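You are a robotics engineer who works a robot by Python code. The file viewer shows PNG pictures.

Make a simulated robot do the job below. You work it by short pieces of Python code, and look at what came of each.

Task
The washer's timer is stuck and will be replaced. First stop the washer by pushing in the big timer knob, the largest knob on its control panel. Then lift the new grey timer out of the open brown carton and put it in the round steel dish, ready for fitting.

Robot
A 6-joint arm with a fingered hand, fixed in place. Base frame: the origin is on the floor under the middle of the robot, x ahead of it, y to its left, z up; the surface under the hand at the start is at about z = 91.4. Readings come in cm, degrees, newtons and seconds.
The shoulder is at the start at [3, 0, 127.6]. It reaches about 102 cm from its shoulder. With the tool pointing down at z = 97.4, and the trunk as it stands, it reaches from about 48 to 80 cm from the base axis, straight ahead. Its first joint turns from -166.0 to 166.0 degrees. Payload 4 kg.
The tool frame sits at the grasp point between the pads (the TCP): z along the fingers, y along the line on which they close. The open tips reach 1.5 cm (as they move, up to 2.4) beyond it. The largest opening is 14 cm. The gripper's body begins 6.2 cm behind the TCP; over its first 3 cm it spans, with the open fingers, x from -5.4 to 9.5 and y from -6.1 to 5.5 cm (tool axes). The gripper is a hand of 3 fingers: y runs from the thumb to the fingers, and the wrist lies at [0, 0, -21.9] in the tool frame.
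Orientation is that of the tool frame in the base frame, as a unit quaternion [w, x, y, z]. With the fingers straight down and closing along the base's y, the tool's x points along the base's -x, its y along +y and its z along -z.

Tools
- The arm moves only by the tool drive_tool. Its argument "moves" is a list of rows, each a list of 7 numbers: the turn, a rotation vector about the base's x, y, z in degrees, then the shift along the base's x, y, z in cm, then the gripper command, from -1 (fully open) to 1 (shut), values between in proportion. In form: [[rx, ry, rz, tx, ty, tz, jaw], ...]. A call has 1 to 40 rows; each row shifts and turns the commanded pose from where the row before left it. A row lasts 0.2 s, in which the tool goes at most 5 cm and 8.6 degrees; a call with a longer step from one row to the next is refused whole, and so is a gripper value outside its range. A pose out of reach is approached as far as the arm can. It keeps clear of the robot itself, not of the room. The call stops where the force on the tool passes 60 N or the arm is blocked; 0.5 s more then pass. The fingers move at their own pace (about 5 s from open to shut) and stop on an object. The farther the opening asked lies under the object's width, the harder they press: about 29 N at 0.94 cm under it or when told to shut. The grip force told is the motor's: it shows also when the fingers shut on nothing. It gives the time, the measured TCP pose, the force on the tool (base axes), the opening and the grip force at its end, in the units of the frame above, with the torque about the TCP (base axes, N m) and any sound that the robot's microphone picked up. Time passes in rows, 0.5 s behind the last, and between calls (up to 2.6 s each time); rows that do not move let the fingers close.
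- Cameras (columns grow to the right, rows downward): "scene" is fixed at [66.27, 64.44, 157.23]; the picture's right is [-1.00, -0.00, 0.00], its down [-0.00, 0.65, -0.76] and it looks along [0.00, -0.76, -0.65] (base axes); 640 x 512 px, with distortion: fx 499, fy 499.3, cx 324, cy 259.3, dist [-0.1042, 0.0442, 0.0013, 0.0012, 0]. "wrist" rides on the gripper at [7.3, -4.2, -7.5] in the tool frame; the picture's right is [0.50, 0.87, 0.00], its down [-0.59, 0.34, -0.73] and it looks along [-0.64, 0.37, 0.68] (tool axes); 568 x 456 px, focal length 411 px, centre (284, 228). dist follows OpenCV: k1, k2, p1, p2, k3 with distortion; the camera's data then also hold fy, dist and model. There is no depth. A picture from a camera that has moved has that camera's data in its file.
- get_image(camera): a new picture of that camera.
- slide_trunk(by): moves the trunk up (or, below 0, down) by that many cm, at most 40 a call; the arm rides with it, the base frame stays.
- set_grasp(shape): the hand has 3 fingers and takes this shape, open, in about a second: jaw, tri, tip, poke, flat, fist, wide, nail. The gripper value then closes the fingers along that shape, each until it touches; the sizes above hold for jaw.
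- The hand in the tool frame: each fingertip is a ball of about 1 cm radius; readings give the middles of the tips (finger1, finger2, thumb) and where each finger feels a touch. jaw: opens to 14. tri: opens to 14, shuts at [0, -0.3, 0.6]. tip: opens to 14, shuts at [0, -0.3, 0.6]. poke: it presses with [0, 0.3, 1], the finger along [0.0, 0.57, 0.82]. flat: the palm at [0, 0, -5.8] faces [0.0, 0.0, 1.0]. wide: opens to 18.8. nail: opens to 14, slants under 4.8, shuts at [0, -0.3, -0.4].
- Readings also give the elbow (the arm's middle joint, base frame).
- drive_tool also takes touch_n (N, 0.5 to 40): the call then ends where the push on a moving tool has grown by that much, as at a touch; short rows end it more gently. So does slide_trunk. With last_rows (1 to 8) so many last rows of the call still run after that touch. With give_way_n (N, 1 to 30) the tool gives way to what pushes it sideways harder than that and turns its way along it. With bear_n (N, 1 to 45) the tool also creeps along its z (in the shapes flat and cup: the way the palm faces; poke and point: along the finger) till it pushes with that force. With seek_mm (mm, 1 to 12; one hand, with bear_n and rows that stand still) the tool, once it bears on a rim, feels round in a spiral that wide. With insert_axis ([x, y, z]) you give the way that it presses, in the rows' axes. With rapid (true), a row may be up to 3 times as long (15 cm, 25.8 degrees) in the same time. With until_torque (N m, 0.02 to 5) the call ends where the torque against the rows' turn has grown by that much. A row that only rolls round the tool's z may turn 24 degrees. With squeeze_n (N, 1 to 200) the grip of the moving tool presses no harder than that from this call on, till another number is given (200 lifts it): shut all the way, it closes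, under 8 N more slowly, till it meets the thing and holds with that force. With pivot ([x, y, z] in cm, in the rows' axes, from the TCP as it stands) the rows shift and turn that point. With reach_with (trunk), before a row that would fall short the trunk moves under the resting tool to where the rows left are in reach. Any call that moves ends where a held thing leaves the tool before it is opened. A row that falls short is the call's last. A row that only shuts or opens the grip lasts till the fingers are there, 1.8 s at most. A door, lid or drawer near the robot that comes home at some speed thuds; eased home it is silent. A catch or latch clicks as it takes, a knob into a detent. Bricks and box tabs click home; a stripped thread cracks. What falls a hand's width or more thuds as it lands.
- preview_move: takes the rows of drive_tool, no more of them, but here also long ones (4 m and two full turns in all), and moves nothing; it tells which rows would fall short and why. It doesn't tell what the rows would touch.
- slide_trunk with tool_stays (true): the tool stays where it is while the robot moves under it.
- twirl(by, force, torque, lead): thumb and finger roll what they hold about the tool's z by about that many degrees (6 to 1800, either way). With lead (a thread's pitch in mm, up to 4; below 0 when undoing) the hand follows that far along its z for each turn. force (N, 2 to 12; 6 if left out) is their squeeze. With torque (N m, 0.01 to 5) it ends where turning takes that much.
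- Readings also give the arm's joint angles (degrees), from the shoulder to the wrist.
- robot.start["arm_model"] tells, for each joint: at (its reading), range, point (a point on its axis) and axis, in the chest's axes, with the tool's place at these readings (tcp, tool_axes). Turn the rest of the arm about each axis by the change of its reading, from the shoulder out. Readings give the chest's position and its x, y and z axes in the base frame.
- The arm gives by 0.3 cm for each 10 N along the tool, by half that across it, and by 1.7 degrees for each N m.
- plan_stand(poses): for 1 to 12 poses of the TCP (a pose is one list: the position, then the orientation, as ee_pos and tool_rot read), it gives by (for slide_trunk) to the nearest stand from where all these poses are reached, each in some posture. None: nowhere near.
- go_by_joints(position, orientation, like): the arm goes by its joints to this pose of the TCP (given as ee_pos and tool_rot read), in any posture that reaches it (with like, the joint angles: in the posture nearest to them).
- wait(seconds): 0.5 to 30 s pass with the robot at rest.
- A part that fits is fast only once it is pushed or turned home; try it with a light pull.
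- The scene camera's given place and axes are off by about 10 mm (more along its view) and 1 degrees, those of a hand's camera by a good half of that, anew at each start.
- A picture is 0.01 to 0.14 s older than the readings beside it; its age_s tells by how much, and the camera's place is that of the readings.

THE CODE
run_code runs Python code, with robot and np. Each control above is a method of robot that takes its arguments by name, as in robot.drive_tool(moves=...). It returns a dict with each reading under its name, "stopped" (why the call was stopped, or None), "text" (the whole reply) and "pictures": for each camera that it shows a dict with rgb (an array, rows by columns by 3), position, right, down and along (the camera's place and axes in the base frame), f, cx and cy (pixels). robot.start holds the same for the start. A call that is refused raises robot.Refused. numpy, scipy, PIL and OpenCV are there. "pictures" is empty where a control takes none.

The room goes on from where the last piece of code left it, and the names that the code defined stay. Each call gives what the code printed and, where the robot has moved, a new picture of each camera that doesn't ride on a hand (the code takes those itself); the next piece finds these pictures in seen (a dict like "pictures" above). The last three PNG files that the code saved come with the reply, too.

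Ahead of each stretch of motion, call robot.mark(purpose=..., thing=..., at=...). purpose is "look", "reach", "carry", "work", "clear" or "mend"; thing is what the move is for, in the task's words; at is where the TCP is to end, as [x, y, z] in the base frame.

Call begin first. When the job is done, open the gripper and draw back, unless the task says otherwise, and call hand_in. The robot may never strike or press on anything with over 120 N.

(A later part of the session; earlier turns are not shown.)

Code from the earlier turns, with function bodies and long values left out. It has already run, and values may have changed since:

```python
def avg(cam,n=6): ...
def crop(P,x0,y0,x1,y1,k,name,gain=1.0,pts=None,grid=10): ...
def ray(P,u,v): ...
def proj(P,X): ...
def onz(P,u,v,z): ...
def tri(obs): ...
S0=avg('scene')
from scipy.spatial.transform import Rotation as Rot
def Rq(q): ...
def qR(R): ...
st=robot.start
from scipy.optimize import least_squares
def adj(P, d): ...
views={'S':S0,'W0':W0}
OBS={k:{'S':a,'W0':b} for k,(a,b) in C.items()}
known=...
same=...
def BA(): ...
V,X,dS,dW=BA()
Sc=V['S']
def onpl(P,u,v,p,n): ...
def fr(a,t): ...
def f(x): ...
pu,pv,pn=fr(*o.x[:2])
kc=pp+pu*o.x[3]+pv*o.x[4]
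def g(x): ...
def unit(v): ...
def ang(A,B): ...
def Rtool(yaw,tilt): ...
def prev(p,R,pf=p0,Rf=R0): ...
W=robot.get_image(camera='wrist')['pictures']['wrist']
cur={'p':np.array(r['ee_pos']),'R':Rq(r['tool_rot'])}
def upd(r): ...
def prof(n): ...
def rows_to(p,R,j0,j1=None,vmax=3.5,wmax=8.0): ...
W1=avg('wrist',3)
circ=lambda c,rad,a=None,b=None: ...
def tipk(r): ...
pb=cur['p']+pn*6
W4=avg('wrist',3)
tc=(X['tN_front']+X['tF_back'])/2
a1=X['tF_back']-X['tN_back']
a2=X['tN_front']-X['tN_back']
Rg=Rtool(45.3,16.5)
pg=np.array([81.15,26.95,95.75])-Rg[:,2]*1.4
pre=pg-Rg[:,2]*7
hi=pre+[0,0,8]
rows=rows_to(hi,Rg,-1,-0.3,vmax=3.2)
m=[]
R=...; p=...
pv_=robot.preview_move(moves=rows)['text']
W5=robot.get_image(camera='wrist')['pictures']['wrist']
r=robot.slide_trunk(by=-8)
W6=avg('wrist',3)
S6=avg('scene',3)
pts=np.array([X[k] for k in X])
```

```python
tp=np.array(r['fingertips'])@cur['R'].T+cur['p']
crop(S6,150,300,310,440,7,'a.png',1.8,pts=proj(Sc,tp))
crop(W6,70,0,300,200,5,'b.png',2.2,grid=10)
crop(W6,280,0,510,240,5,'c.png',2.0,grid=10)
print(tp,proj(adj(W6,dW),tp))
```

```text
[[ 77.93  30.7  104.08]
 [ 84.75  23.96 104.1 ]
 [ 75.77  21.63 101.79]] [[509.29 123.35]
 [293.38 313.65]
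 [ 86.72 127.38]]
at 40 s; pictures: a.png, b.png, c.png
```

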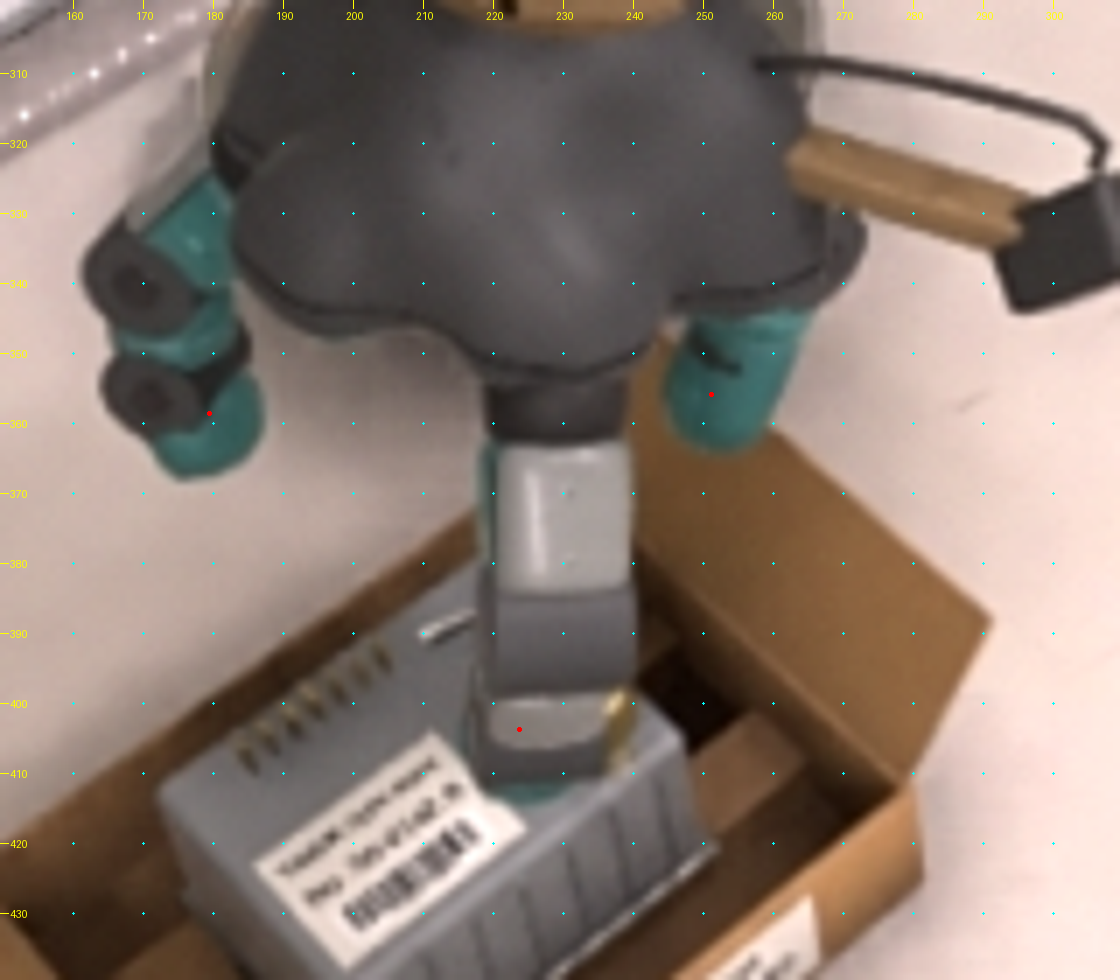

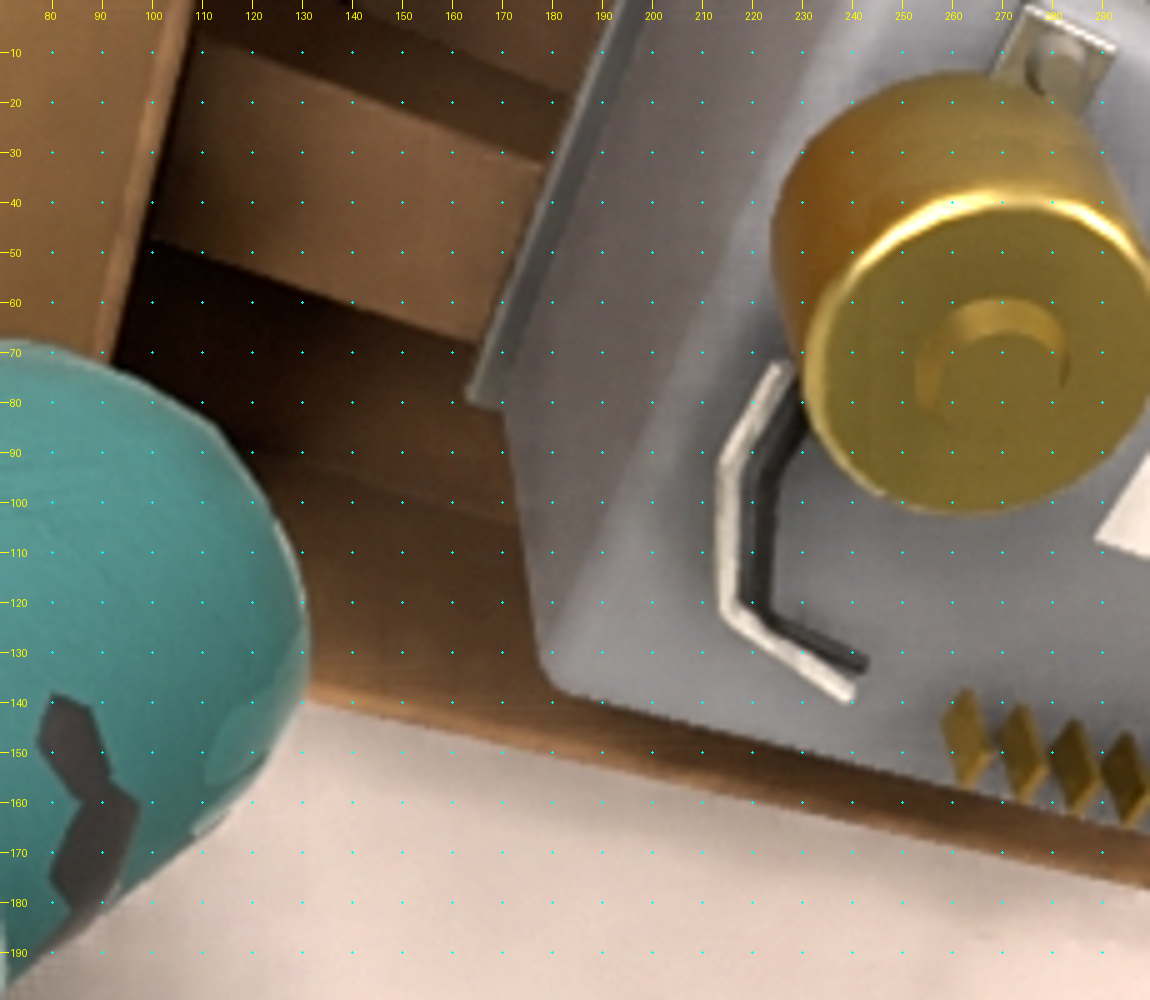

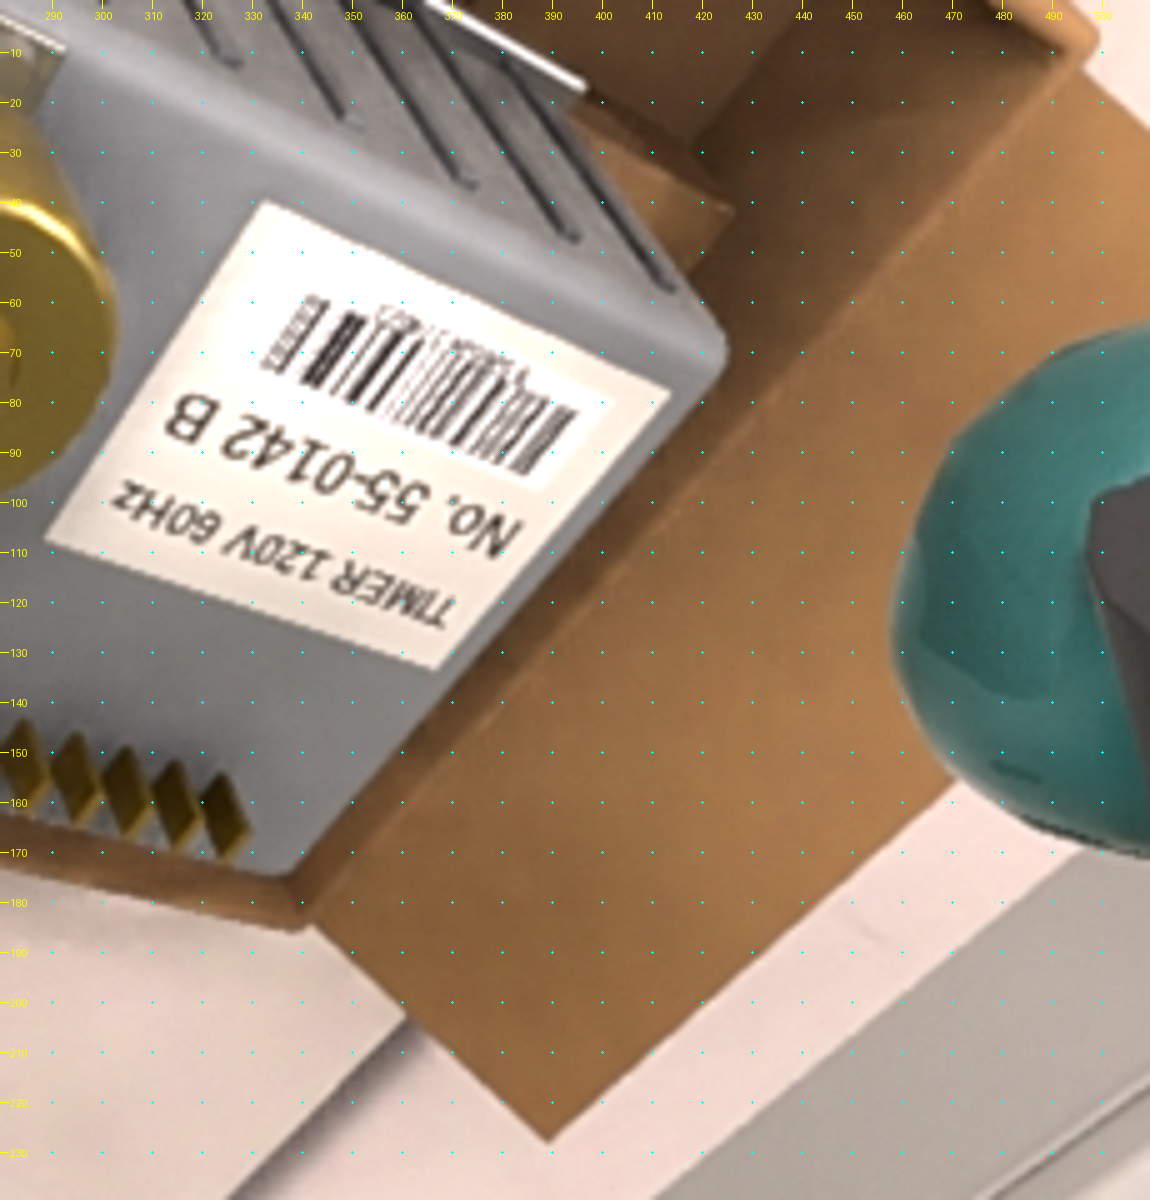

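```python
views['W6']=W6;views['W5']=W5
for k,uv in {'lab_Nfront':(332,39.5),'lab_Fback':(366.7,133.5),'flapF_back':(389,228),'rimF_back':(340,186),'rimF_front':(499.5,8),'tbaseF_front':(397,17),'tF_back':(336.5,175.5),'tN_back':(177.5,136.5)}.items(): OBS[k]['W6']=uv
OBS['lab_Nback']={'S':(211.3,404),'W6':(288.5,107.3)}
OBS['lab_Ffront']={'S':(199,437.7),'W6':(413.7,78)}
OBS['flapN_back']['W5']=(15.5,34.5);OBS['flapF_back']['W5']=(346.5,138.5)
same.append(['lab_Nfront','lab_Fback','lab_Nback','lab_Ffront'])
known+=[('S',tp[2],(251.7,356.3),1.0),('S',tp[1],(179.3,359.3),1.2),('W6',tp[1],(293.3,314.5),2.5)]
V,X,dS,dW=BA();Sc=V['S'];W6c=V['W6']
ztop=np.mean([X[k][2] for k in same[-1]])
a1=X['lab_Fback']+X['lab_Ffront']-X['lab_Nback']-X['lab_Nfront'];print('yaw',np.degrees(np.arctan2(a1[1],a1[0])),ztop)
tu=np.array([np.cos(np.radians(45.3)),np.sin(np.radians(45.3)),0]);tw=np.array([-tu[1],tu[0],0]);TB=np.stack([tu,tw,[0,0,1]],1)
tc=(X['tN_front']+X['tF_back'])/2;tc[2]=0
loc=lambda p:(np.array(p)-tc)@TB
print(tc)
for k in X: print(k,loc(X[k]))
for n,uv,z in [('near top edge',(210,60),ztop-.1),('front top edge',(350,32),ztop-.1),('far top edge',(390,112),ztop-.05),('back top edge',(230,150),ztop-.05),('near wall inner',(100.5,37),94.9),('near base',(185,46),93.5),('rib',(177,33),93.3),('rib',(165,68),93.3),('rib',(427,42),93.3)]:
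    print(n,loc(onz(W6c,*uv,z)))
for t in (11,12,13,14,15):
    R=Rtool(45.3,t);p=tc+[0,0,96.35]+tu*2.3-R@[0,2.42,0.55]
    print(t,p,np.linalg.norm(p-21.9*R[:,2]-[3.06,0.08,119.8]),prev(p,R,cur['p'],cur['R']))
```

```text
cost 10.034191567589279 [-0.31  0.3   0.24  0.2   0.68  0.92] [-0.6  -0.67  0.29 -0.23  0.12  0.33]
flapN_back [78.43 15.98 97.77] [array([-0.7, -0.1]), array([ 0.4, -0.1]), array([-0.1,  0. ])]
flapN_front [70.37 23.93 97.78] [array([-0.2, -0.2]), array([ 0.2, -0.1])]
rimN_front [72.02 25.83 94.87] [array([0.3, 0.3]), array([-0.3,  0.2])]
botN_front [72.   25.96 91.4 ] [array([-0.1,  0.2]), array([-0.1, -0.2])]
flapF_back [92.4  30.   97.85] [array([ 0.4, -0.2]), array([-0. , -0.5]), array([-0.3, -0.3]), array([0.9, 0.7])]
flapF_front [84.37 38.08 97.85] [array([-0.2, -0.2]), array([ 0.2, -0.2])]
rimF_front [82.43 36.38 94.86] [array([ 0., -0.]), array([0.2, 0.2]), array([-0.1,  0. ])]
rimF_back [90.73 28.11 94.89] [array([-0.1, -0. ]), array([-0.7,  0.4]), array([ 0.1, -0.4])]
tN_back [80.71 21.97 97.34] [array([-0. , -0.2]), array([0.2, 0. ]), array([-0.,  0.])]
tN_front [76.31 26.35 97.37] [array([-0., -0.]), array([ 0., -0.])]
tF_back [86.36 27.65 97.39] [array([-0.1,  0.1]), array([-0.1,  0.3]), array([-0.1, -0.2])]
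brass [78.4  25.99 98.73] [array([0.5, 0.6]), array([-0.5,  0.3])]
lab_Nfront [79.04 28.47 97.47] [array([ 0.3, -0. ]), array([-0.2, -0.3]), array([0.1, 0.1])]
lab_Fback [84.16 29.34 97.46] [array([0.2, 0.1]), array([ 0.5, -0.4]), array([-0. ,  0.3])]
tbaseF_front [82.04 32.37 93.47] [array([-0.3, -0.1]), array([-0.2,  0.2]), array([-0. , -0.2])]
sm1 [52.63 30.31 91.34] [array([ 0. , -0.1]), array([0. , 0.1])]
sc1 [71.59 13.46 91.35] [array([-0. , -0.2]), array([0.1, 0. ])]
sc2 [68.19 10.78 91.34] [array([-0.1, -0.3]), array([0.1, 0. ])]
sc3 [57.95 19.46 91.37] [array([0.2, 0.2]), array([-0.1,  0. ])]
temp [113.64  16.73 102.2 ] [array([0. , 0.1]), array([-0.1,  0.1])]
lab_Nback [81.17 26.38 97.47] [array([0., 0.]), array([-0.,  0.])]
lab_Ffront [82.   31.43 97.47] [array([-0., -0.]), array([-0., -0.])]
[-0.05  0.33]
[ 0.07 -0.34]
[0.26 0.45]
[-0.37  0.35]
[-0.55  0.15]
[0.05 0.08]
[-0.06 -0.5 ]
yaw 44.85388854587105 97.46692826856227
[81.34 27.    0.  ]
flapN_back [-9.88 -5.68 97.77]
flapN_front [-9.9   5.64 97.78]
rimN_front [-7.38  5.8  94.87]
botN_front [-7.31  5.9  91.4 ]
flapF_back [ 9.92 -5.75 97.85]
flapF_front [10.01  5.64 97.85]
rimF_front [ 7.44  5.82 94.86]
rimF_back [ 7.39 -5.89 94.89]
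tN_back [-4.02 -3.1  97.34]
tN_front [-4.    3.12 97.37]
tF_back [ 4.   -3.12 97.39]
brass [-2.79  1.38 98.73]
lab_Nfront [-0.57  2.66 97.47]
lab_Fback [ 3.65 -0.37 97.46]
tbaseF_front [ 4.3   3.28 93.47]
sm1 [-17.84  22.74  91.34]
sc1 [-16.49  -2.6   91.35]
sc2 [-20.78  -2.06  91.34]
sc3 [-21.81  11.32  91.37]
temp [ 15.42 -30.19 102.2 ]
lab_Nback [-0.56 -0.32 97.47]
lab_Ffront [ 3.61  2.64 97.47]
near top edge [-4.09  0.39 97.37]
front top edge [-0.06  3.1  97.37]
far top edge [ 3.91  0.95 97.42]
back top edge [-1.8  -3.08 97.42]
near wall inner [-7.09 -1.52 94.9 ]
near base [-3.84 -1.49 93.5 ]
rib [-4.26 -1.18 93.3 ]
rib [-4.23 -2.88 93.3 ]
rib [ 6.88  2.93 93.3 ]
11 [81.21 26.87 96.43] 78.91704069758505 every row is in reach
fingertips at the last pose, as now bent (base frame): [[79.8, 32.3, 96.6], [86.6, 25.5, 96.6], [77.3, 23.1, 94.9]]
12 [81.21 26.87 96.38] 78.5878482408492 every row is in reach
fingertips at the last pose, as now bent (base frame): [[79.8, 32.3, 96.6], [86.6, 25.5, 96.6], [77.4, 23.1, 94.8]]
13 [81.21 26.87 96.34] 78.26132403032842 every row is in reach
fingertips at the last pose, as now bent (base frame): [[79.8, 32.3, 96.6], [86.6, 25.5, 96.6], [77.4, 23.1, 94.7]]
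14 [81.21 26.87 96.3 ] 77.9376016863828 every row is in reach
fingertips at the last pose, as now bent (base frame): [[79.8, 32.3, 96.6], [86.6, 25.5, 96.6], [77.4, 23.1, 94.5]]
15 [81.21 26.87 96.25] 77.61681548914682 every row is in reach
fingertips at the last pose, as now bent (base frame): [[79.8, 32.3, 96.6], [86.5, 25.5, 96.6], [77.4, 23.2, 94.4]]
at 40 s; pictures: scene
```

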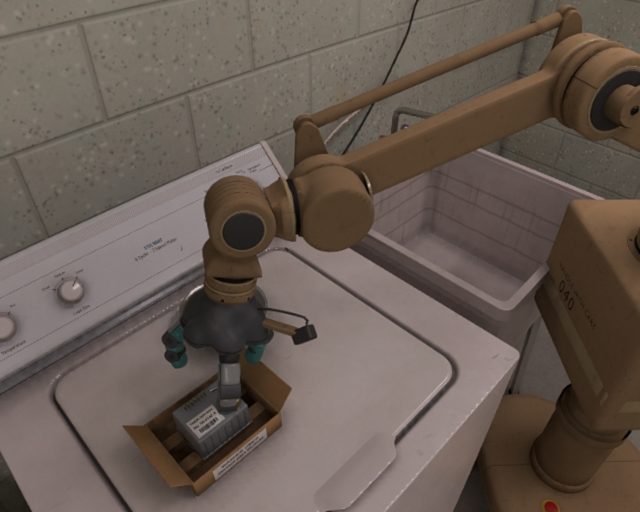

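```python
rad=unit([-0.866,0.5,0]);side=np.array([0.5,0.866,0])
for n,uv in (('distal',(170.5,355.5)),('middle',(168.5,340.5))):
    for off in (1.0,1.2):
        q=onpl(Sc,*uv,cur['p']+cur['R']@side*off,cur['R']@side);q=cur['R'].T@(q-cur['p']);print(n,off,q@rad,q[2])
# finger1 distal hub in the wrist picture
rad=unit([0.866,0.5,0]);side=np.array([0.5,-0.866,0])
for off in (1.0,1.2):
    for uv in((553,96),(497,110)):
        q=onpl(W6c,*uv,cur['p']+cur['R']@side*off,cur['R']@side);q=cur['R'].T@(q-cur['p']);print(off,uv,q@rad,q[2])
```

```text
distal 1.0 6.2612228959331135 -0.6563758712053217
distal 1.2 6.1653731722005825 -0.8518969736561535
middle 1.0 6.63693022383211 -2.988623025431453
middle 1.2 6.539426147536201 -3.173874540968442
1.0 (553, 96) 6.228811729693345 -0.3499317849375595
1.0 (497, 110) 5.306998771822381 -0.07808741081869437
1.2 (553, 96) 6.154833374615634 -0.5817608872390655
1.2 (497, 110) 5.262949616968365 -0.318742690527696
at 40 s; pictures: none, as the robot has not moved
```

```python
Rg=Rtool(45.2,12)
G=lambda u,w,z:tc+TB@np.array([u,w,z])
pg=G(-0.2,0,96.3);mid=G(-0.5,0,100.3)
jw=1-2*8.7/14
rv=np.degrees(Rot.from_matrix(Rg@cur['R'].T).as_rotvec())
rows=[[*map(float,rv/5),*map(float,(mid-cur['p'])/5),jw]]*5+[[0,0,0,*map(float,(pg-mid)/9),jw]]*9
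print(robot.preview_move(moves=rows)['text'])
robot.mark(purpose='reach',thing='new grey timer',at=[float(v) for v in pg])
r=robot.drive_tool(moves=rows,touch_n=4);upd(r);print(r['text'])
def tipsB(r): return np.array(r['fingertips'])@Rq(r['tool_rot']).T+r['ee_pos']
print(loc(tipsB(r)),loc(cur['p']))
W7=avg('wrist',2)
pts=np.array([X[k] for k in X])
crop(W7,0,0,568,456,2,'a.png',1.8,grid=20,pts=proj(adj(W7,dW),pts))
S7=avg('scene',2);crop(S7,110,335,305,505,5,'b.png',1.7)
```

```text
every row is in reach
fingertips at the last pose, as now bent (base frame): [[79.7, 32.3, 96.5], [86.5, 25.5, 96.5], [77.3, 23.1, 94.8]]
t: 43.6
ee_pos: [81.1, 26.91, 96.37]
tool_rot: [0.039, 0.382, 0.918, 0.097]
force: [0.5, -0.8, 0.5]
torque: [0.0, -0.01, -0.01]
gripper_width: 8.66
gripper_force: 0.1
shape: jaw
fingertips: [[4.62, 2.69, 0.59], [-4.54, 2.7, 0.58], [0.01, -5.4, 0.5]]
joint angles: [-17.5, 80.3, 0.0, 103.7, 5.7, 79.4, -28.0]
elbow: [37.45, 11.0, 125.87]
joints allow a turn about the tool's z of: [200.0, -140.0]
trunk travel left (down, up): [-19.5, 39.5]
chest position: [0.09, 0.08, 119.79]
chest axes: [[1.0, 0.0, -0.0003], [0.0, 1.0, -0.0002], [0.0003, 0.0002, 1.0]]
[[ 2.56  4.7  96.36]
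 [ 2.49 -4.46 96.35]
 [-5.41  0.16 94.76]] [-0.23  0.1  96.37]
at 44 s; pictures: scene, a.png, b.png
```

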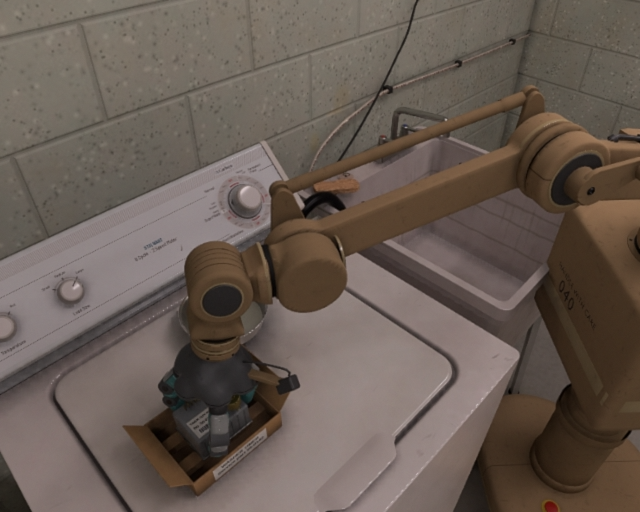

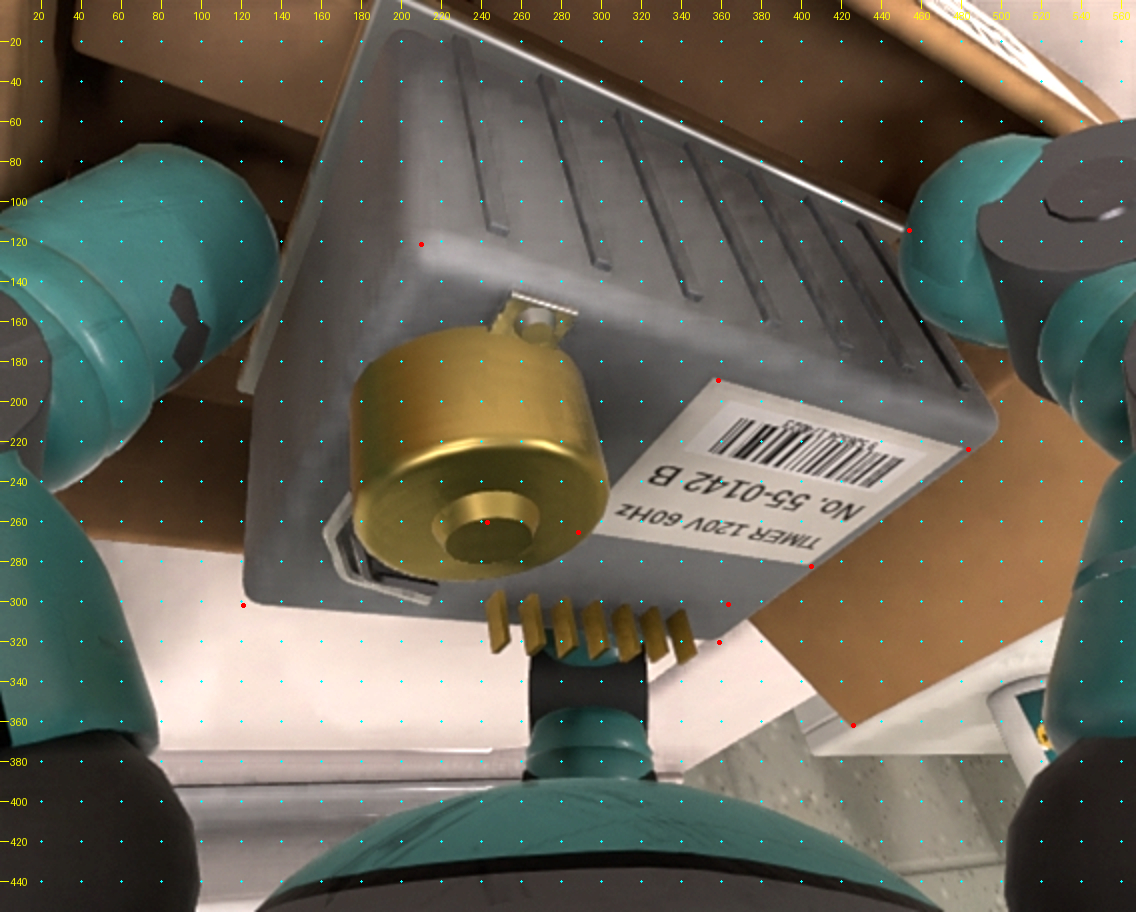

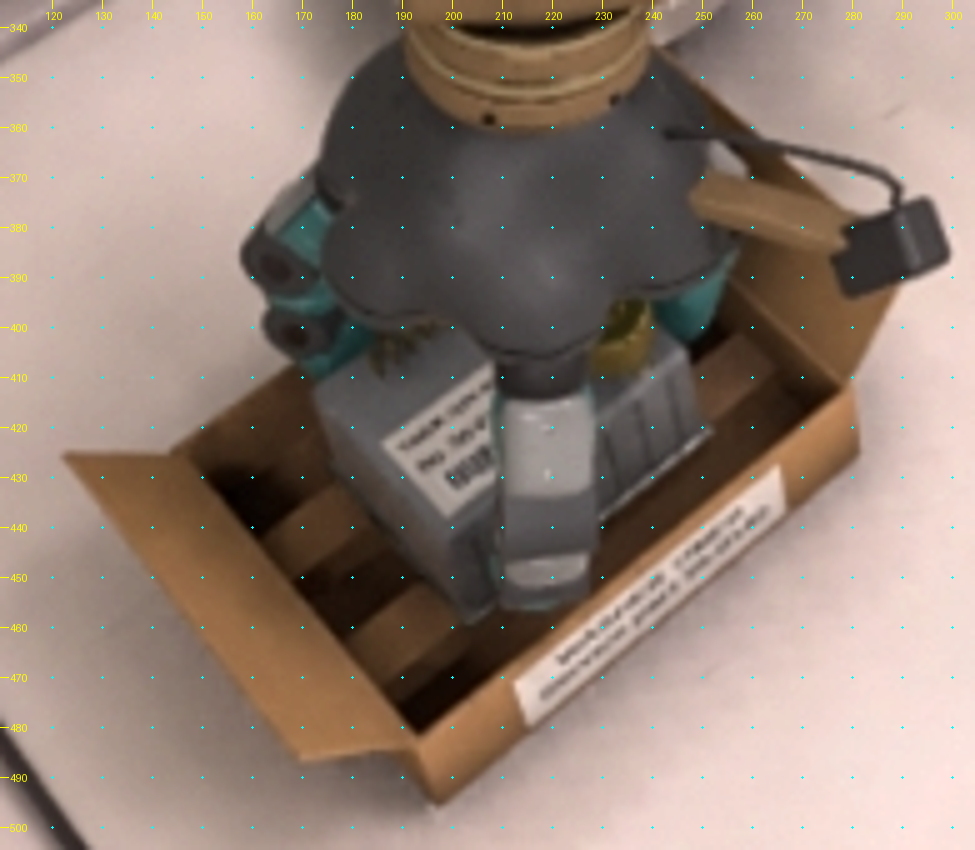

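```python
r=robot.drive_tool(moves=[[0,0,0,0,0,0,1]],squeeze_n=16);upd(r);print(r['text'])
print(loc(tipsB(r)),loc(cur['p']))
W8=avg('wrist',2)
crop(W8,0,0,568,456,2,'a.png',1.8,grid=20,pts=proj(adj(W8,dW),pts))
# dish, refit with the refined cameras
Wc=V['W0']
o2=least_squares(g,[84,2,94,8]);print(o2.x,np.round(o2.fun,2),[onz(Sc,225.3,319.5,z) for z in (91.6,92,92.4)])
```

```text
t: 45.7
ee_pos: [81.07, 26.95, 96.42]
tool_rot: [0.039, 0.382, 0.918, 0.097]
force: [-0.5, 0.4, -0.9]
mean force: [-0.23, -0.14, -0.24]
torque: [0.01, 0.04, 0.0]
gripper_width: 7.15
gripper_force: 16.1
shape: jaw
fingertips: [[3.89, 2.38, 0.55], [-3.97, 2.37, 0.49], [0.02, -4.65, 0.52]]
touch: [[3.12, 2.26, 0.49], [-3.2, 2.3, 0.45], [-0.01, -3.84, 0.71]]
joint angles: [-17.5, 80.2, 0.0, 103.8, 5.7, 79.4, -27.9]
elbow: [37.49, 10.87, 126.11]
joints allow a turn about the tool's z of: [200.0, -140.0]
trunk travel left (down, up): [-19.5, 39.5]
chest position: [0.13, 0.1, 119.78]
chest axes: [[1.0, 0.0, -0.0006], [0.0, 1.0, -0.0003], [0.0006, 0.0003, 1.0]]
[[ 2.25  4.02 96.39]
 [ 2.16 -3.84 96.42]
 [-4.67  0.21 94.94]] [-0.23  0.15 96.42]
[82.72  6.43 95.51  7.46] [-0.06  0.17  0.23  0.11  0.09  0.    0.02  0.03  0.1   0.16  0.05  0.06
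 -0.09 -0.19 -0.1   0.03  0.03  0.01 -0.12 -0.18 -0.01 -0.01  0.03 -0.01
 -0.34] [array([82.94,  5.59, 91.6 ]), array([82.84,  5.95, 92.  ]), array([82.73,  6.32, 92.4 ])]
at 46 s; pictures: scene, a.png
```

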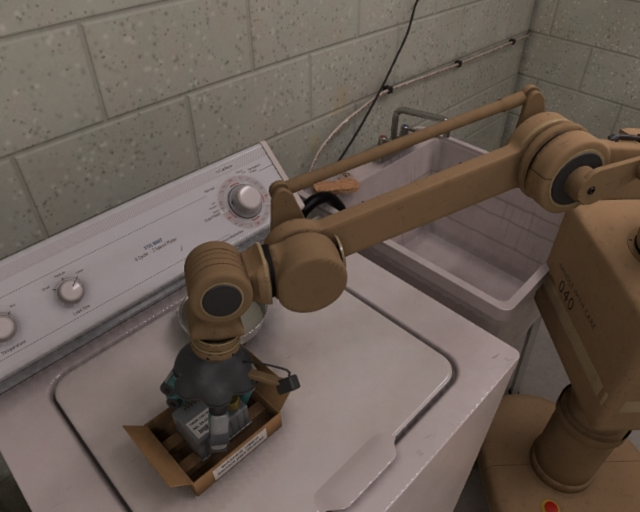

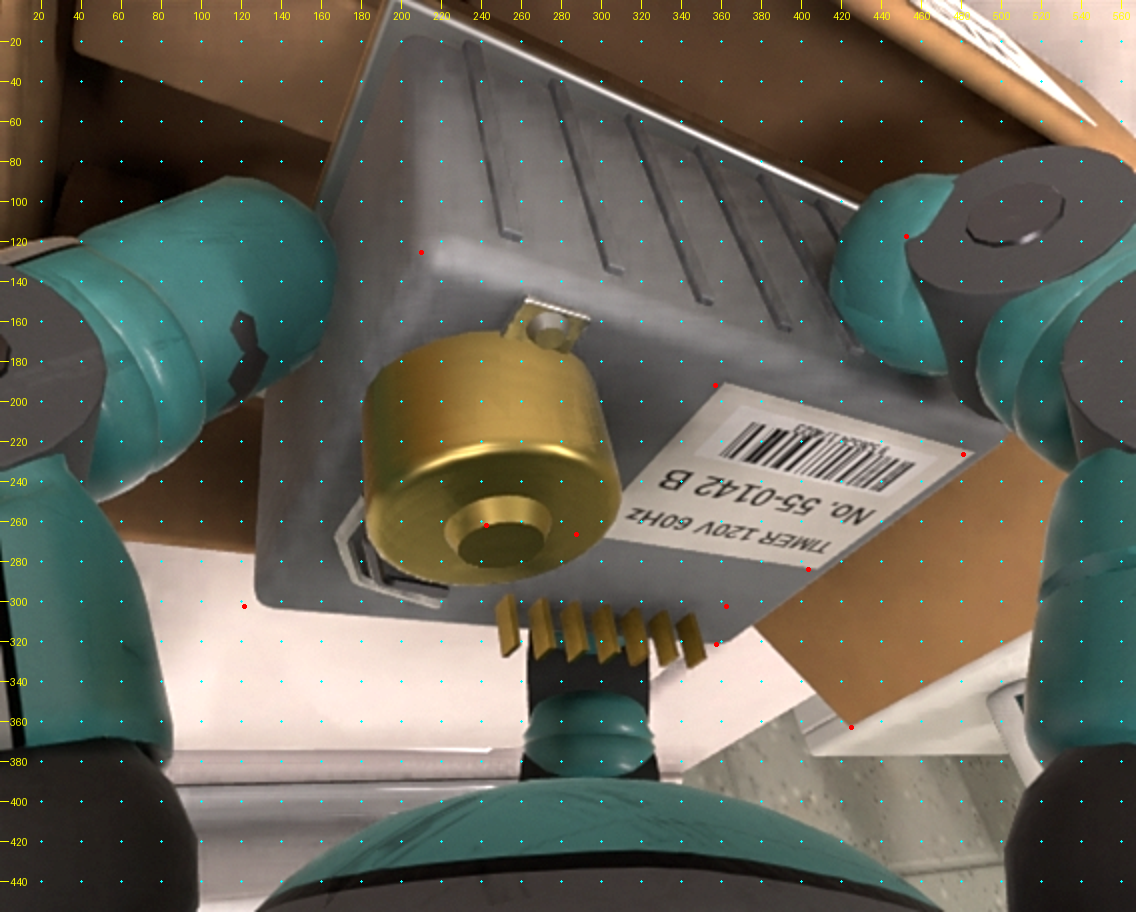

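```python
pgrasp=cur['p'].copy()
dc=np.array([82.75,6.3,0])
robot.mark(purpose='carry',thing='new grey timer',at=[82.9,6.5,95.3])
rows=rows_to(cur['p']+[0,0,7.5],cur['R'],1,vmax=1.4)
t=robot.preview_move(moves=rows)['text'];print(t);assert 'every row' in t
r=robot.drive_tool(moves=rows);upd(r);print(r['text'])
W9=avg('wrist',2)
ex,ey=np.eye(3)[:2]
rim=circ(np.array([*o2.x[:3]]),o2.x[3],ex,ey)
crop(W9,0,0,568,456,2,'a.png',1.6,grid=20,pts=proj(adj(W9,dW),rim))
crop(W,10,180,180,300,6,'b.png',1.6,pts=proj(adj(W,dW),rim))
crop(S0,165,265,285,365,8,'c.png',1.3,pts=proj(Sc,rim))
```

```text
every row is in reach
fingertips at the last pose, as now bent (base frame): [[80.0, 31.3, 103.9], [85.6, 25.7, 103.9], [78.0, 23.8, 102.5]]
t: 47.6
ee_pos: [81.16, 26.84, 104.09]
tool_rot: [0.039, 0.382, 0.918, 0.097]
force: [-0.2, 0.5, -3.4]
torque: [-0.02, 0.03, -0.04]
gripper_width: 7.15
gripper_force: 15.8
shape: jaw
fingertips: [[3.89, 2.38, 0.55], [-3.97, 2.37, 0.49], [0.02, -4.65, 0.52]]
touch: [[3.16, 2.27, 0.51], [-3.27, 2.3, 0.52], [-0.03, -3.85, 0.72]]
joint angles: [-17.5, 74.8, 0.0, 96.3, 5.7, 79.4, -28.0]
elbow: [36.58, 10.76, 129.32]
joints allow a turn about the tool's z of: [200.0, -140.0]
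trunk travel left (down, up): [-19.5, 39.5]
chest position: [0.06, 0.13, 119.66]
chest axes: [[1.0, 0.0, -0.0008], [0.0, 1.0, -0.0003], [0.0008, 0.0003, 1.0]]
at 48 s; pictures: scene, a.png, b.png, c.png
```

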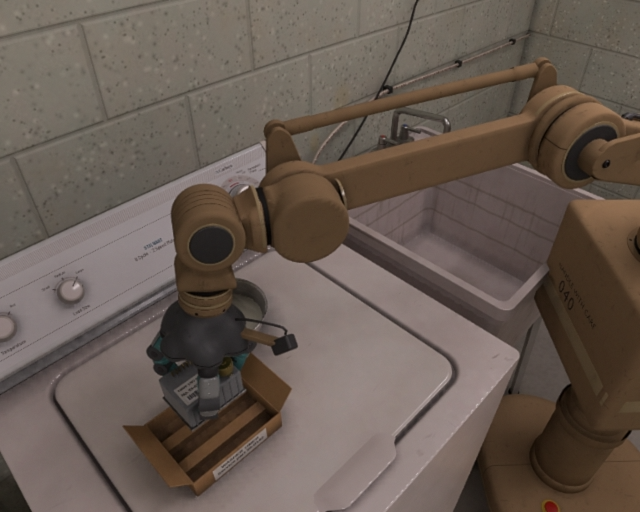

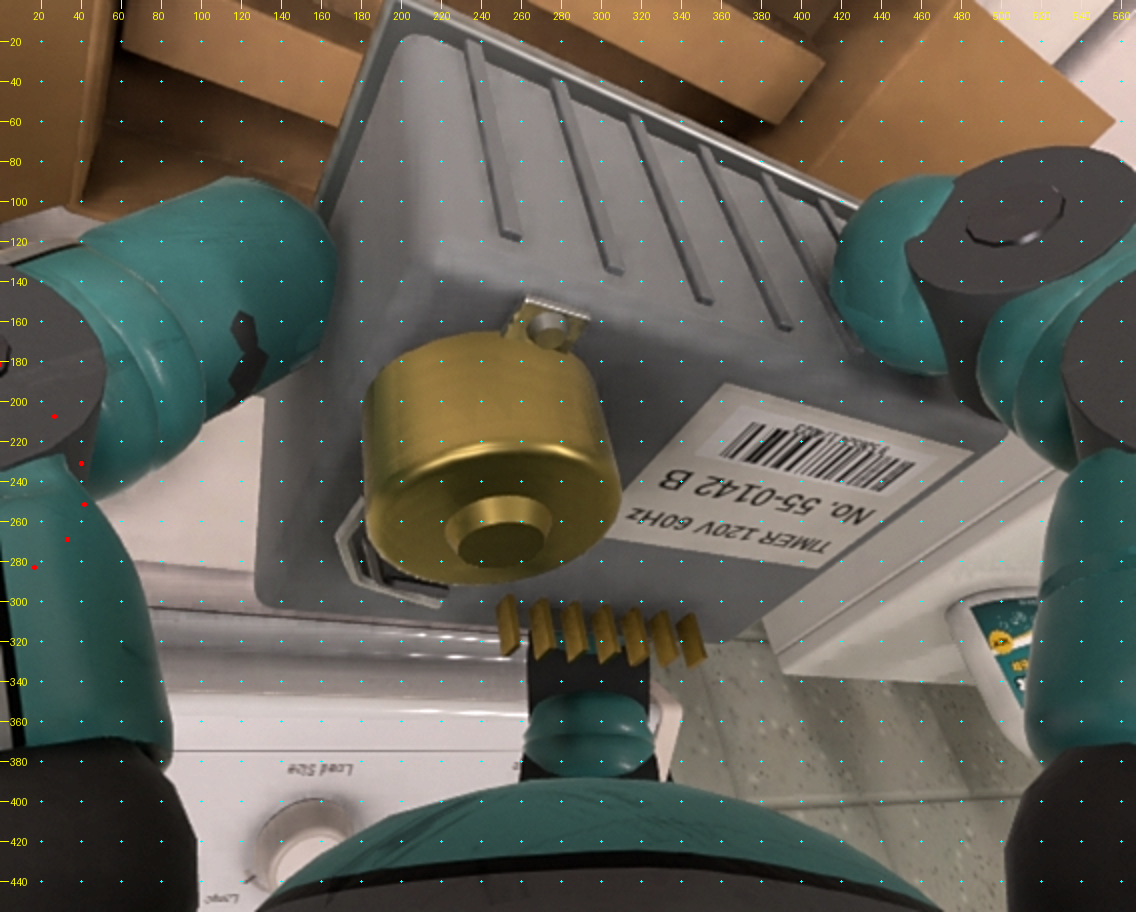

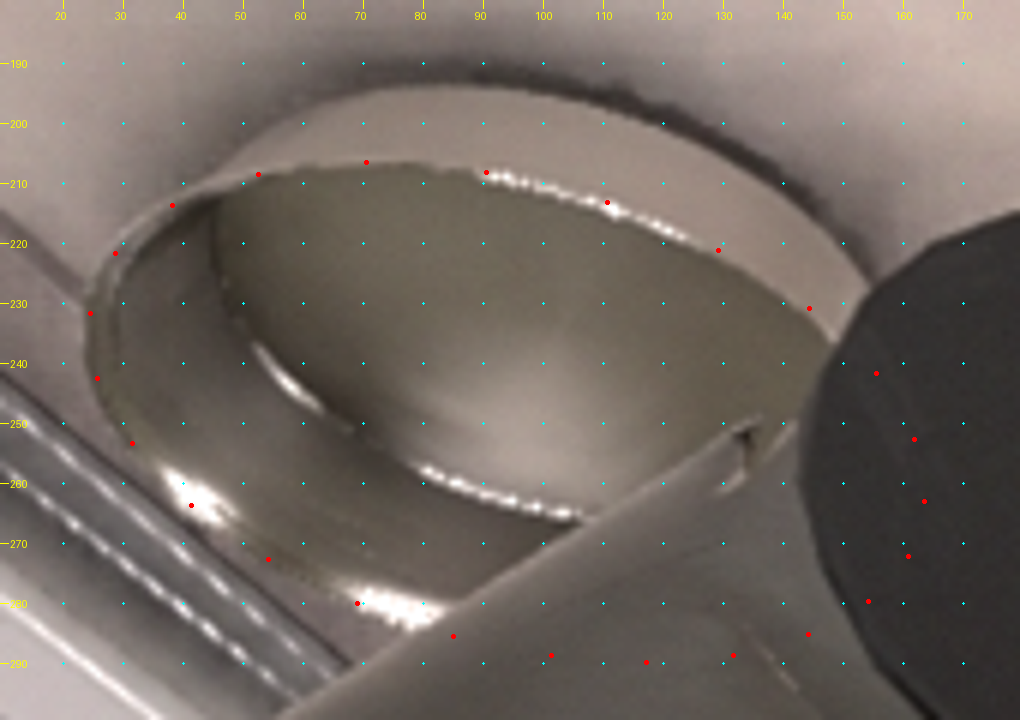

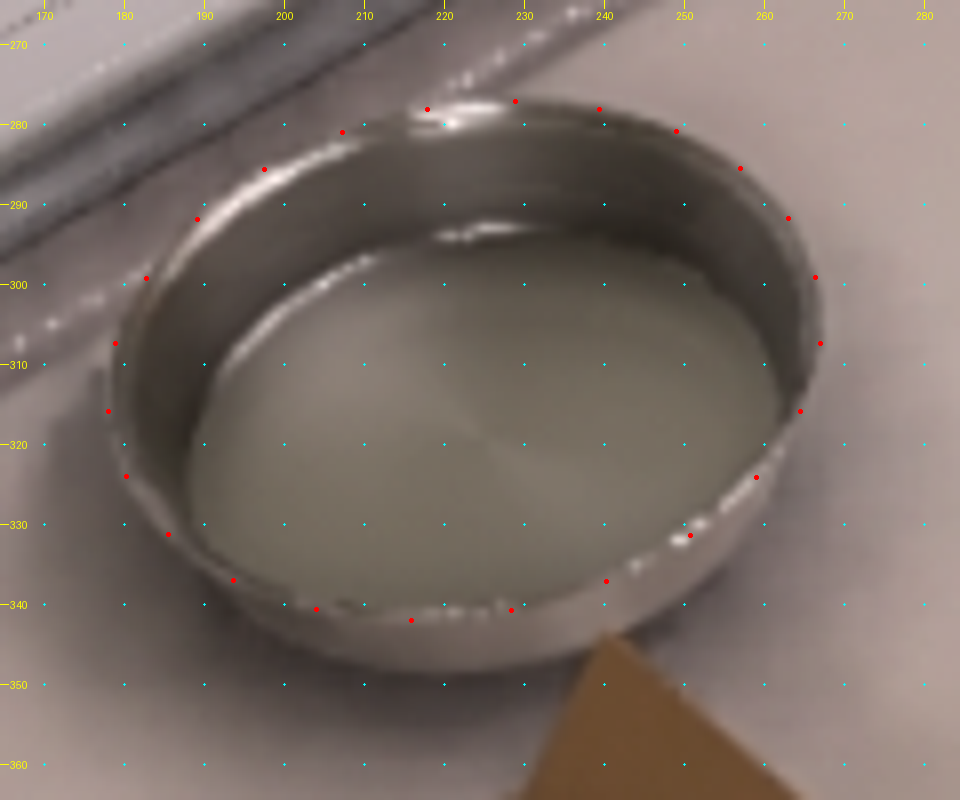

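```python
dc=np.array([82.72,6.43,0]);pl=dc+tu*0.65
robot.mark(purpose='carry',thing='new grey timer',at=[float(pl[0]),float(pl[1]),95.6])
d=pl-cur['p'];d[2]=0
n=11;wh=prof(n);wz=np.r_[np.zeros(n-5),0.2,0.4,0.6,0.7,0.7]
rows=[[0,0,0,float(d[0]*a),float(d[1]*a),float(-b),1] for a,b in zip(wh,wz)]
t=robot.preview_move(moves=rows+[[0,0,0,0,0,-7.2,1]])['text'];print(t);assert 'every row' in t
r=robot.drive_tool(moves=rows);upd(r);print(r['text']);assert r['stopped'] is None and abs(r['gripper_width']-7.15)<0.3
e=(pl-cur['p'])[:2]/4;dz=(cur['p'][2]-96.6)/10
rows=[[0,0,0,float(e[0]),float(e[1]),-dz,1]]*4+[[0,0,0,0,0,-dz,1]]*6+[[0,0,0,0,0,-0.15,1]]*14
r=robot.drive_tool(moves=rows,touch_n=4);upd(r);print(r['text'])
W10=avg('wrist',2);S10=avg('scene',2)
crop(W10,0,0,568,456,2,'a.png',1.6,grid=20,pts=proj(adj(W10,dW),rim))
crop(S10,150,230,310,370,6,'b.png',1.6)
```

```text
every row is in reach
fingertips at the last pose, as now bent (base frame): [[82.0, 11.4, 94.1], [87.6, 5.8, 94.1], [80.0, 3.8, 92.7]]
t: 50.3
ee_pos: [83.13, 6.88, 101.44]
tool_rot: [0.038, 0.382, 0.918, 0.098]
force: [-0.5, 0.2, -3.1]
torque: [-0.01, 0.01, 0.01]
gripper_width: 7.15
gripper_force: 15.9
shape: jaw
fingertips: [[3.89, 2.38, 0.55], [-3.97, 2.37, 0.49], [0.02, -4.65, 0.52]]
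touch: [[3.1, 2.3, 0.49], [-3.36, 2.32, 0.57], [-0.03, -3.81, 0.68]]
joint angles: [-2.7, 71.2, 0.0, 104.6, 8.3, 81.2, -42.9]
elbow: [37.51, 1.77, 131.32]
joints allow a turn about the tool's z of: [210.0, -130.0]
trunk travel left (down, up): [-19.5, 39.5]
chest position: [0.06, 0.11, 119.67]
chest axes: [[1.0, 0.0, -0.0008], [0.0, 1.0, -0.0001], [0.0008, 0.0001, 1.0]]
t: 52.9
ee_pos: [83.28, 6.96, 97.15]
tool_rot: [0.039, 0.382, 0.918, 0.097]
force: [0.1, -0.2, -3.4]
torque: [0.01, 0.0, -0.03]
gripper_width: 7.14
gripper_force: 15.7
shape: jaw
fingertips: [[3.91, 2.2, 0.5], [-3.97, 2.37, 0.49], [-0.03, -4.46, 0.43]]
touch: [[3.06, 2.19, 0.44], [-3.29, 2.29, 0.54], [0.0, -3.88, 0.73]]
joint angles: [-2.8, 74.8, 0.0, 108.3, 8.2, 81.2, -42.8]
elbow: [37.88, 1.66, 129.17]
joints allow a turn about the tool's z of: [210.0, -130.0]
trunk travel left (down, up): [-19.6, 39.4]
chest position: [0.02, 0.1, 119.66]
chest axes: [[1.0, 0.0, -0.0005], [0.0, 1.0, -0.0001], [0.0005, 0.0001, 1.0]]
stopped in row 11: the force on the tool changed by as much as was asked; the commanded pose now lies on the row's line, as far along as the tool got
at 53 s; pictures: scene, a.png, b.png
```

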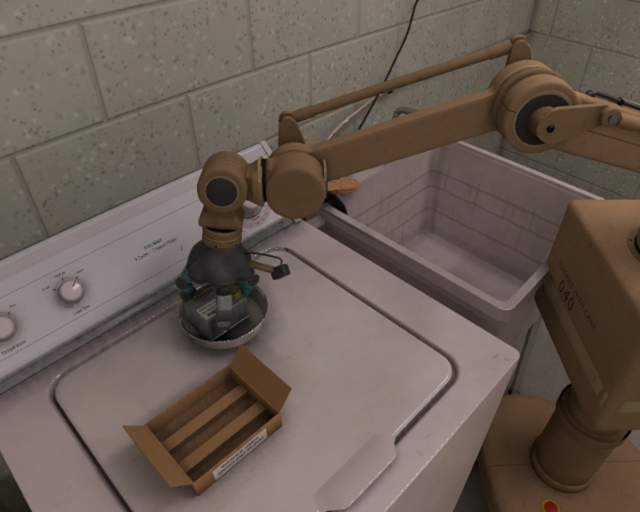

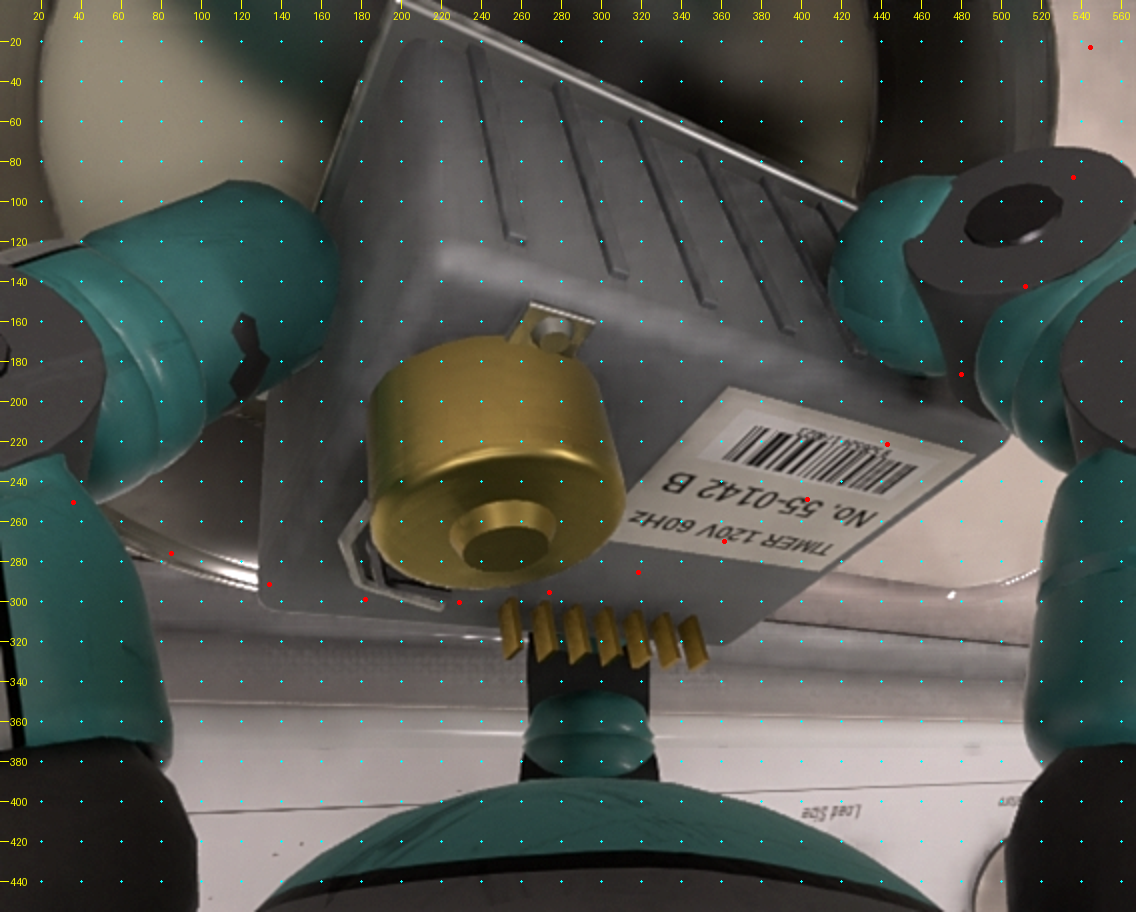

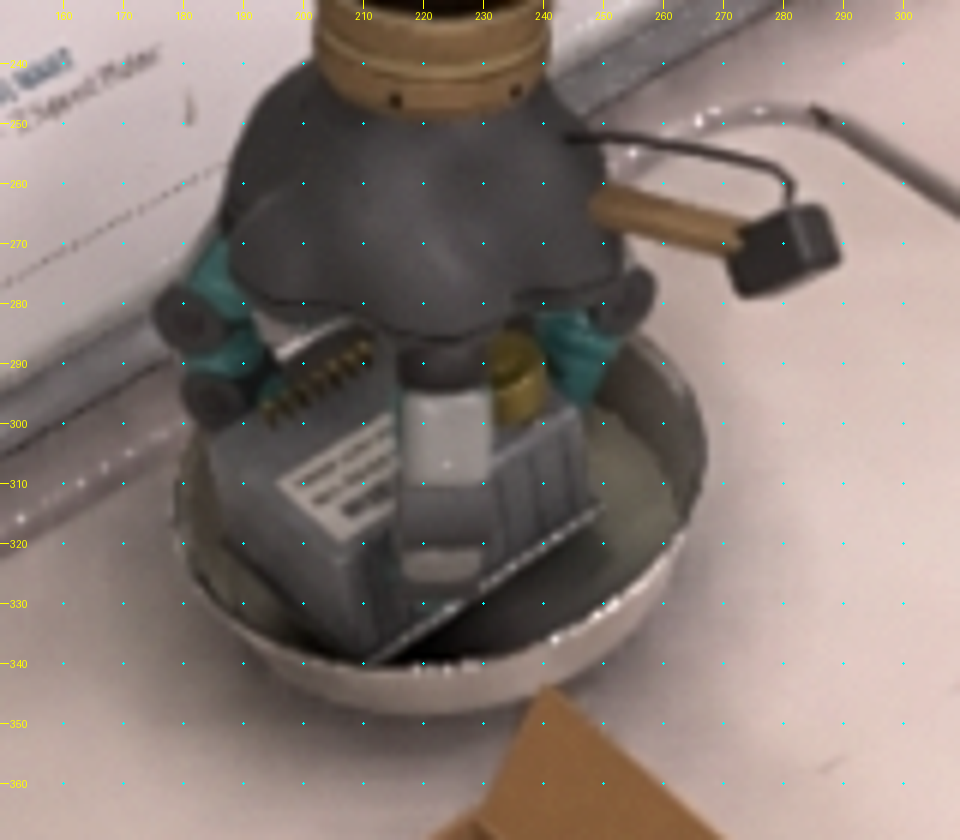

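```python
def ft(n=5):
    rs=[robot.wait(seconds=0.5) for _ in range(n)]
    upd(rs[-1])
    return np.mean([q.get('mean force',q['force']) for q in rs],0),np.mean([q['torque'] for q in rs],0)
F0,T0=ft();print(F0,T0*100, cur['r']['text'])
r=robot.drive_tool(moves=[[0,0,0,0,0,-0.06,1]]*30,touch_n=5);upd(r);print(r['text'])
F1,T1=ft();print(F1,T1*100)
dF=F1-F0;dT=(T1-T0)*100;print(dF,dT)
W11=avg('wrist',2);S11=avg('scene',4)
crop(W11,0,0,568,456,2,'a.png',2.2,grid=20)
crop(S11,165,265,285,365,9,'b.png',2.2)
```

```text
[ 0.08 -0.02 -3.33] [-0.8  1.2  1.2] t: 55.5
ee_pos: [83.17, 6.99, 97.21]
tool_rot: [0.038, 0.382, 0.918, 0.098]
force: [0.3, -0.1, -4.1]
mean force: [-0.01, 0.32, -3.18]
torque: [0.01, 0.01, 0.02]
gripper_width: 7.14
gripper_force: 15.6
shape: jaw
fingertips: [[3.91, 2.2, 0.5], [-3.97, 2.37, 0.49], [0.01, -4.65, 0.47]]
touch: [[3.07, 2.24, 0.49], [-3.36, 2.35, 0.49], [-0.02, -3.77, 0.65]]
joint angles: [-2.7, 74.7, 0.0, 108.4, 8.2, 81.2, -42.8]
elbow: [37.89, 1.76, 129.34]
trunk travel left (down, up): [-19.6, 39.4]
chest position: [0.05, 0.1, 119.67]
chest axes: [[1.0, 0.0, -0.0007], [0.0, 1.0, -0.0001], [0.0007, 0.0001, 1.0]]
t: 57.2
ee_pos: [83.19, 7.02, 97.17]
tool_rot: [0.039, 0.382, 0.918, 0.097]
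force: [-0.2, -0.7, -2.2]
torque: [-0.05, 0.04, 0.02]
gripper_width: 7.16
gripper_force: 15.9
shape: jaw
fingertips: [[3.91, 2.2, 0.5], [-3.97, 2.37, 0.49], [0.01, -4.65, 0.47]]
touch: [[3.04, 2.14, 0.57], [-3.25, 2.28, 0.47], [0.06, -3.74, 0.59]]
joint angles: [-2.7, 74.8, 0.0, 108.4, 8.2, 81.2, -42.8]
elbow: [38.1, 1.8, 128.85]
joints allow a turn about the tool's z of: [210.0, -130.0]
trunk travel left (down, up): [-19.7, 39.3]
chest position: [0.04, 0.1, 119.66]
chest axes: [[1.0, 0.0, -0.0006], [0.0, 1.0, -0.0001], [0.0006, 0.0001, 1.0]]
stopped in row 6: the force on the tool changed by as much as was asked; the commanded pose now lies on the row's line, as far along as the tool got
[-0.02 -0.19 -2.42] [-0.4  0.2  2.2]
[-0.1  -0.17  0.9 ] [ 0.4 -1.   1. ]
at 60 s; pictures: scene, a.png, b.png
```

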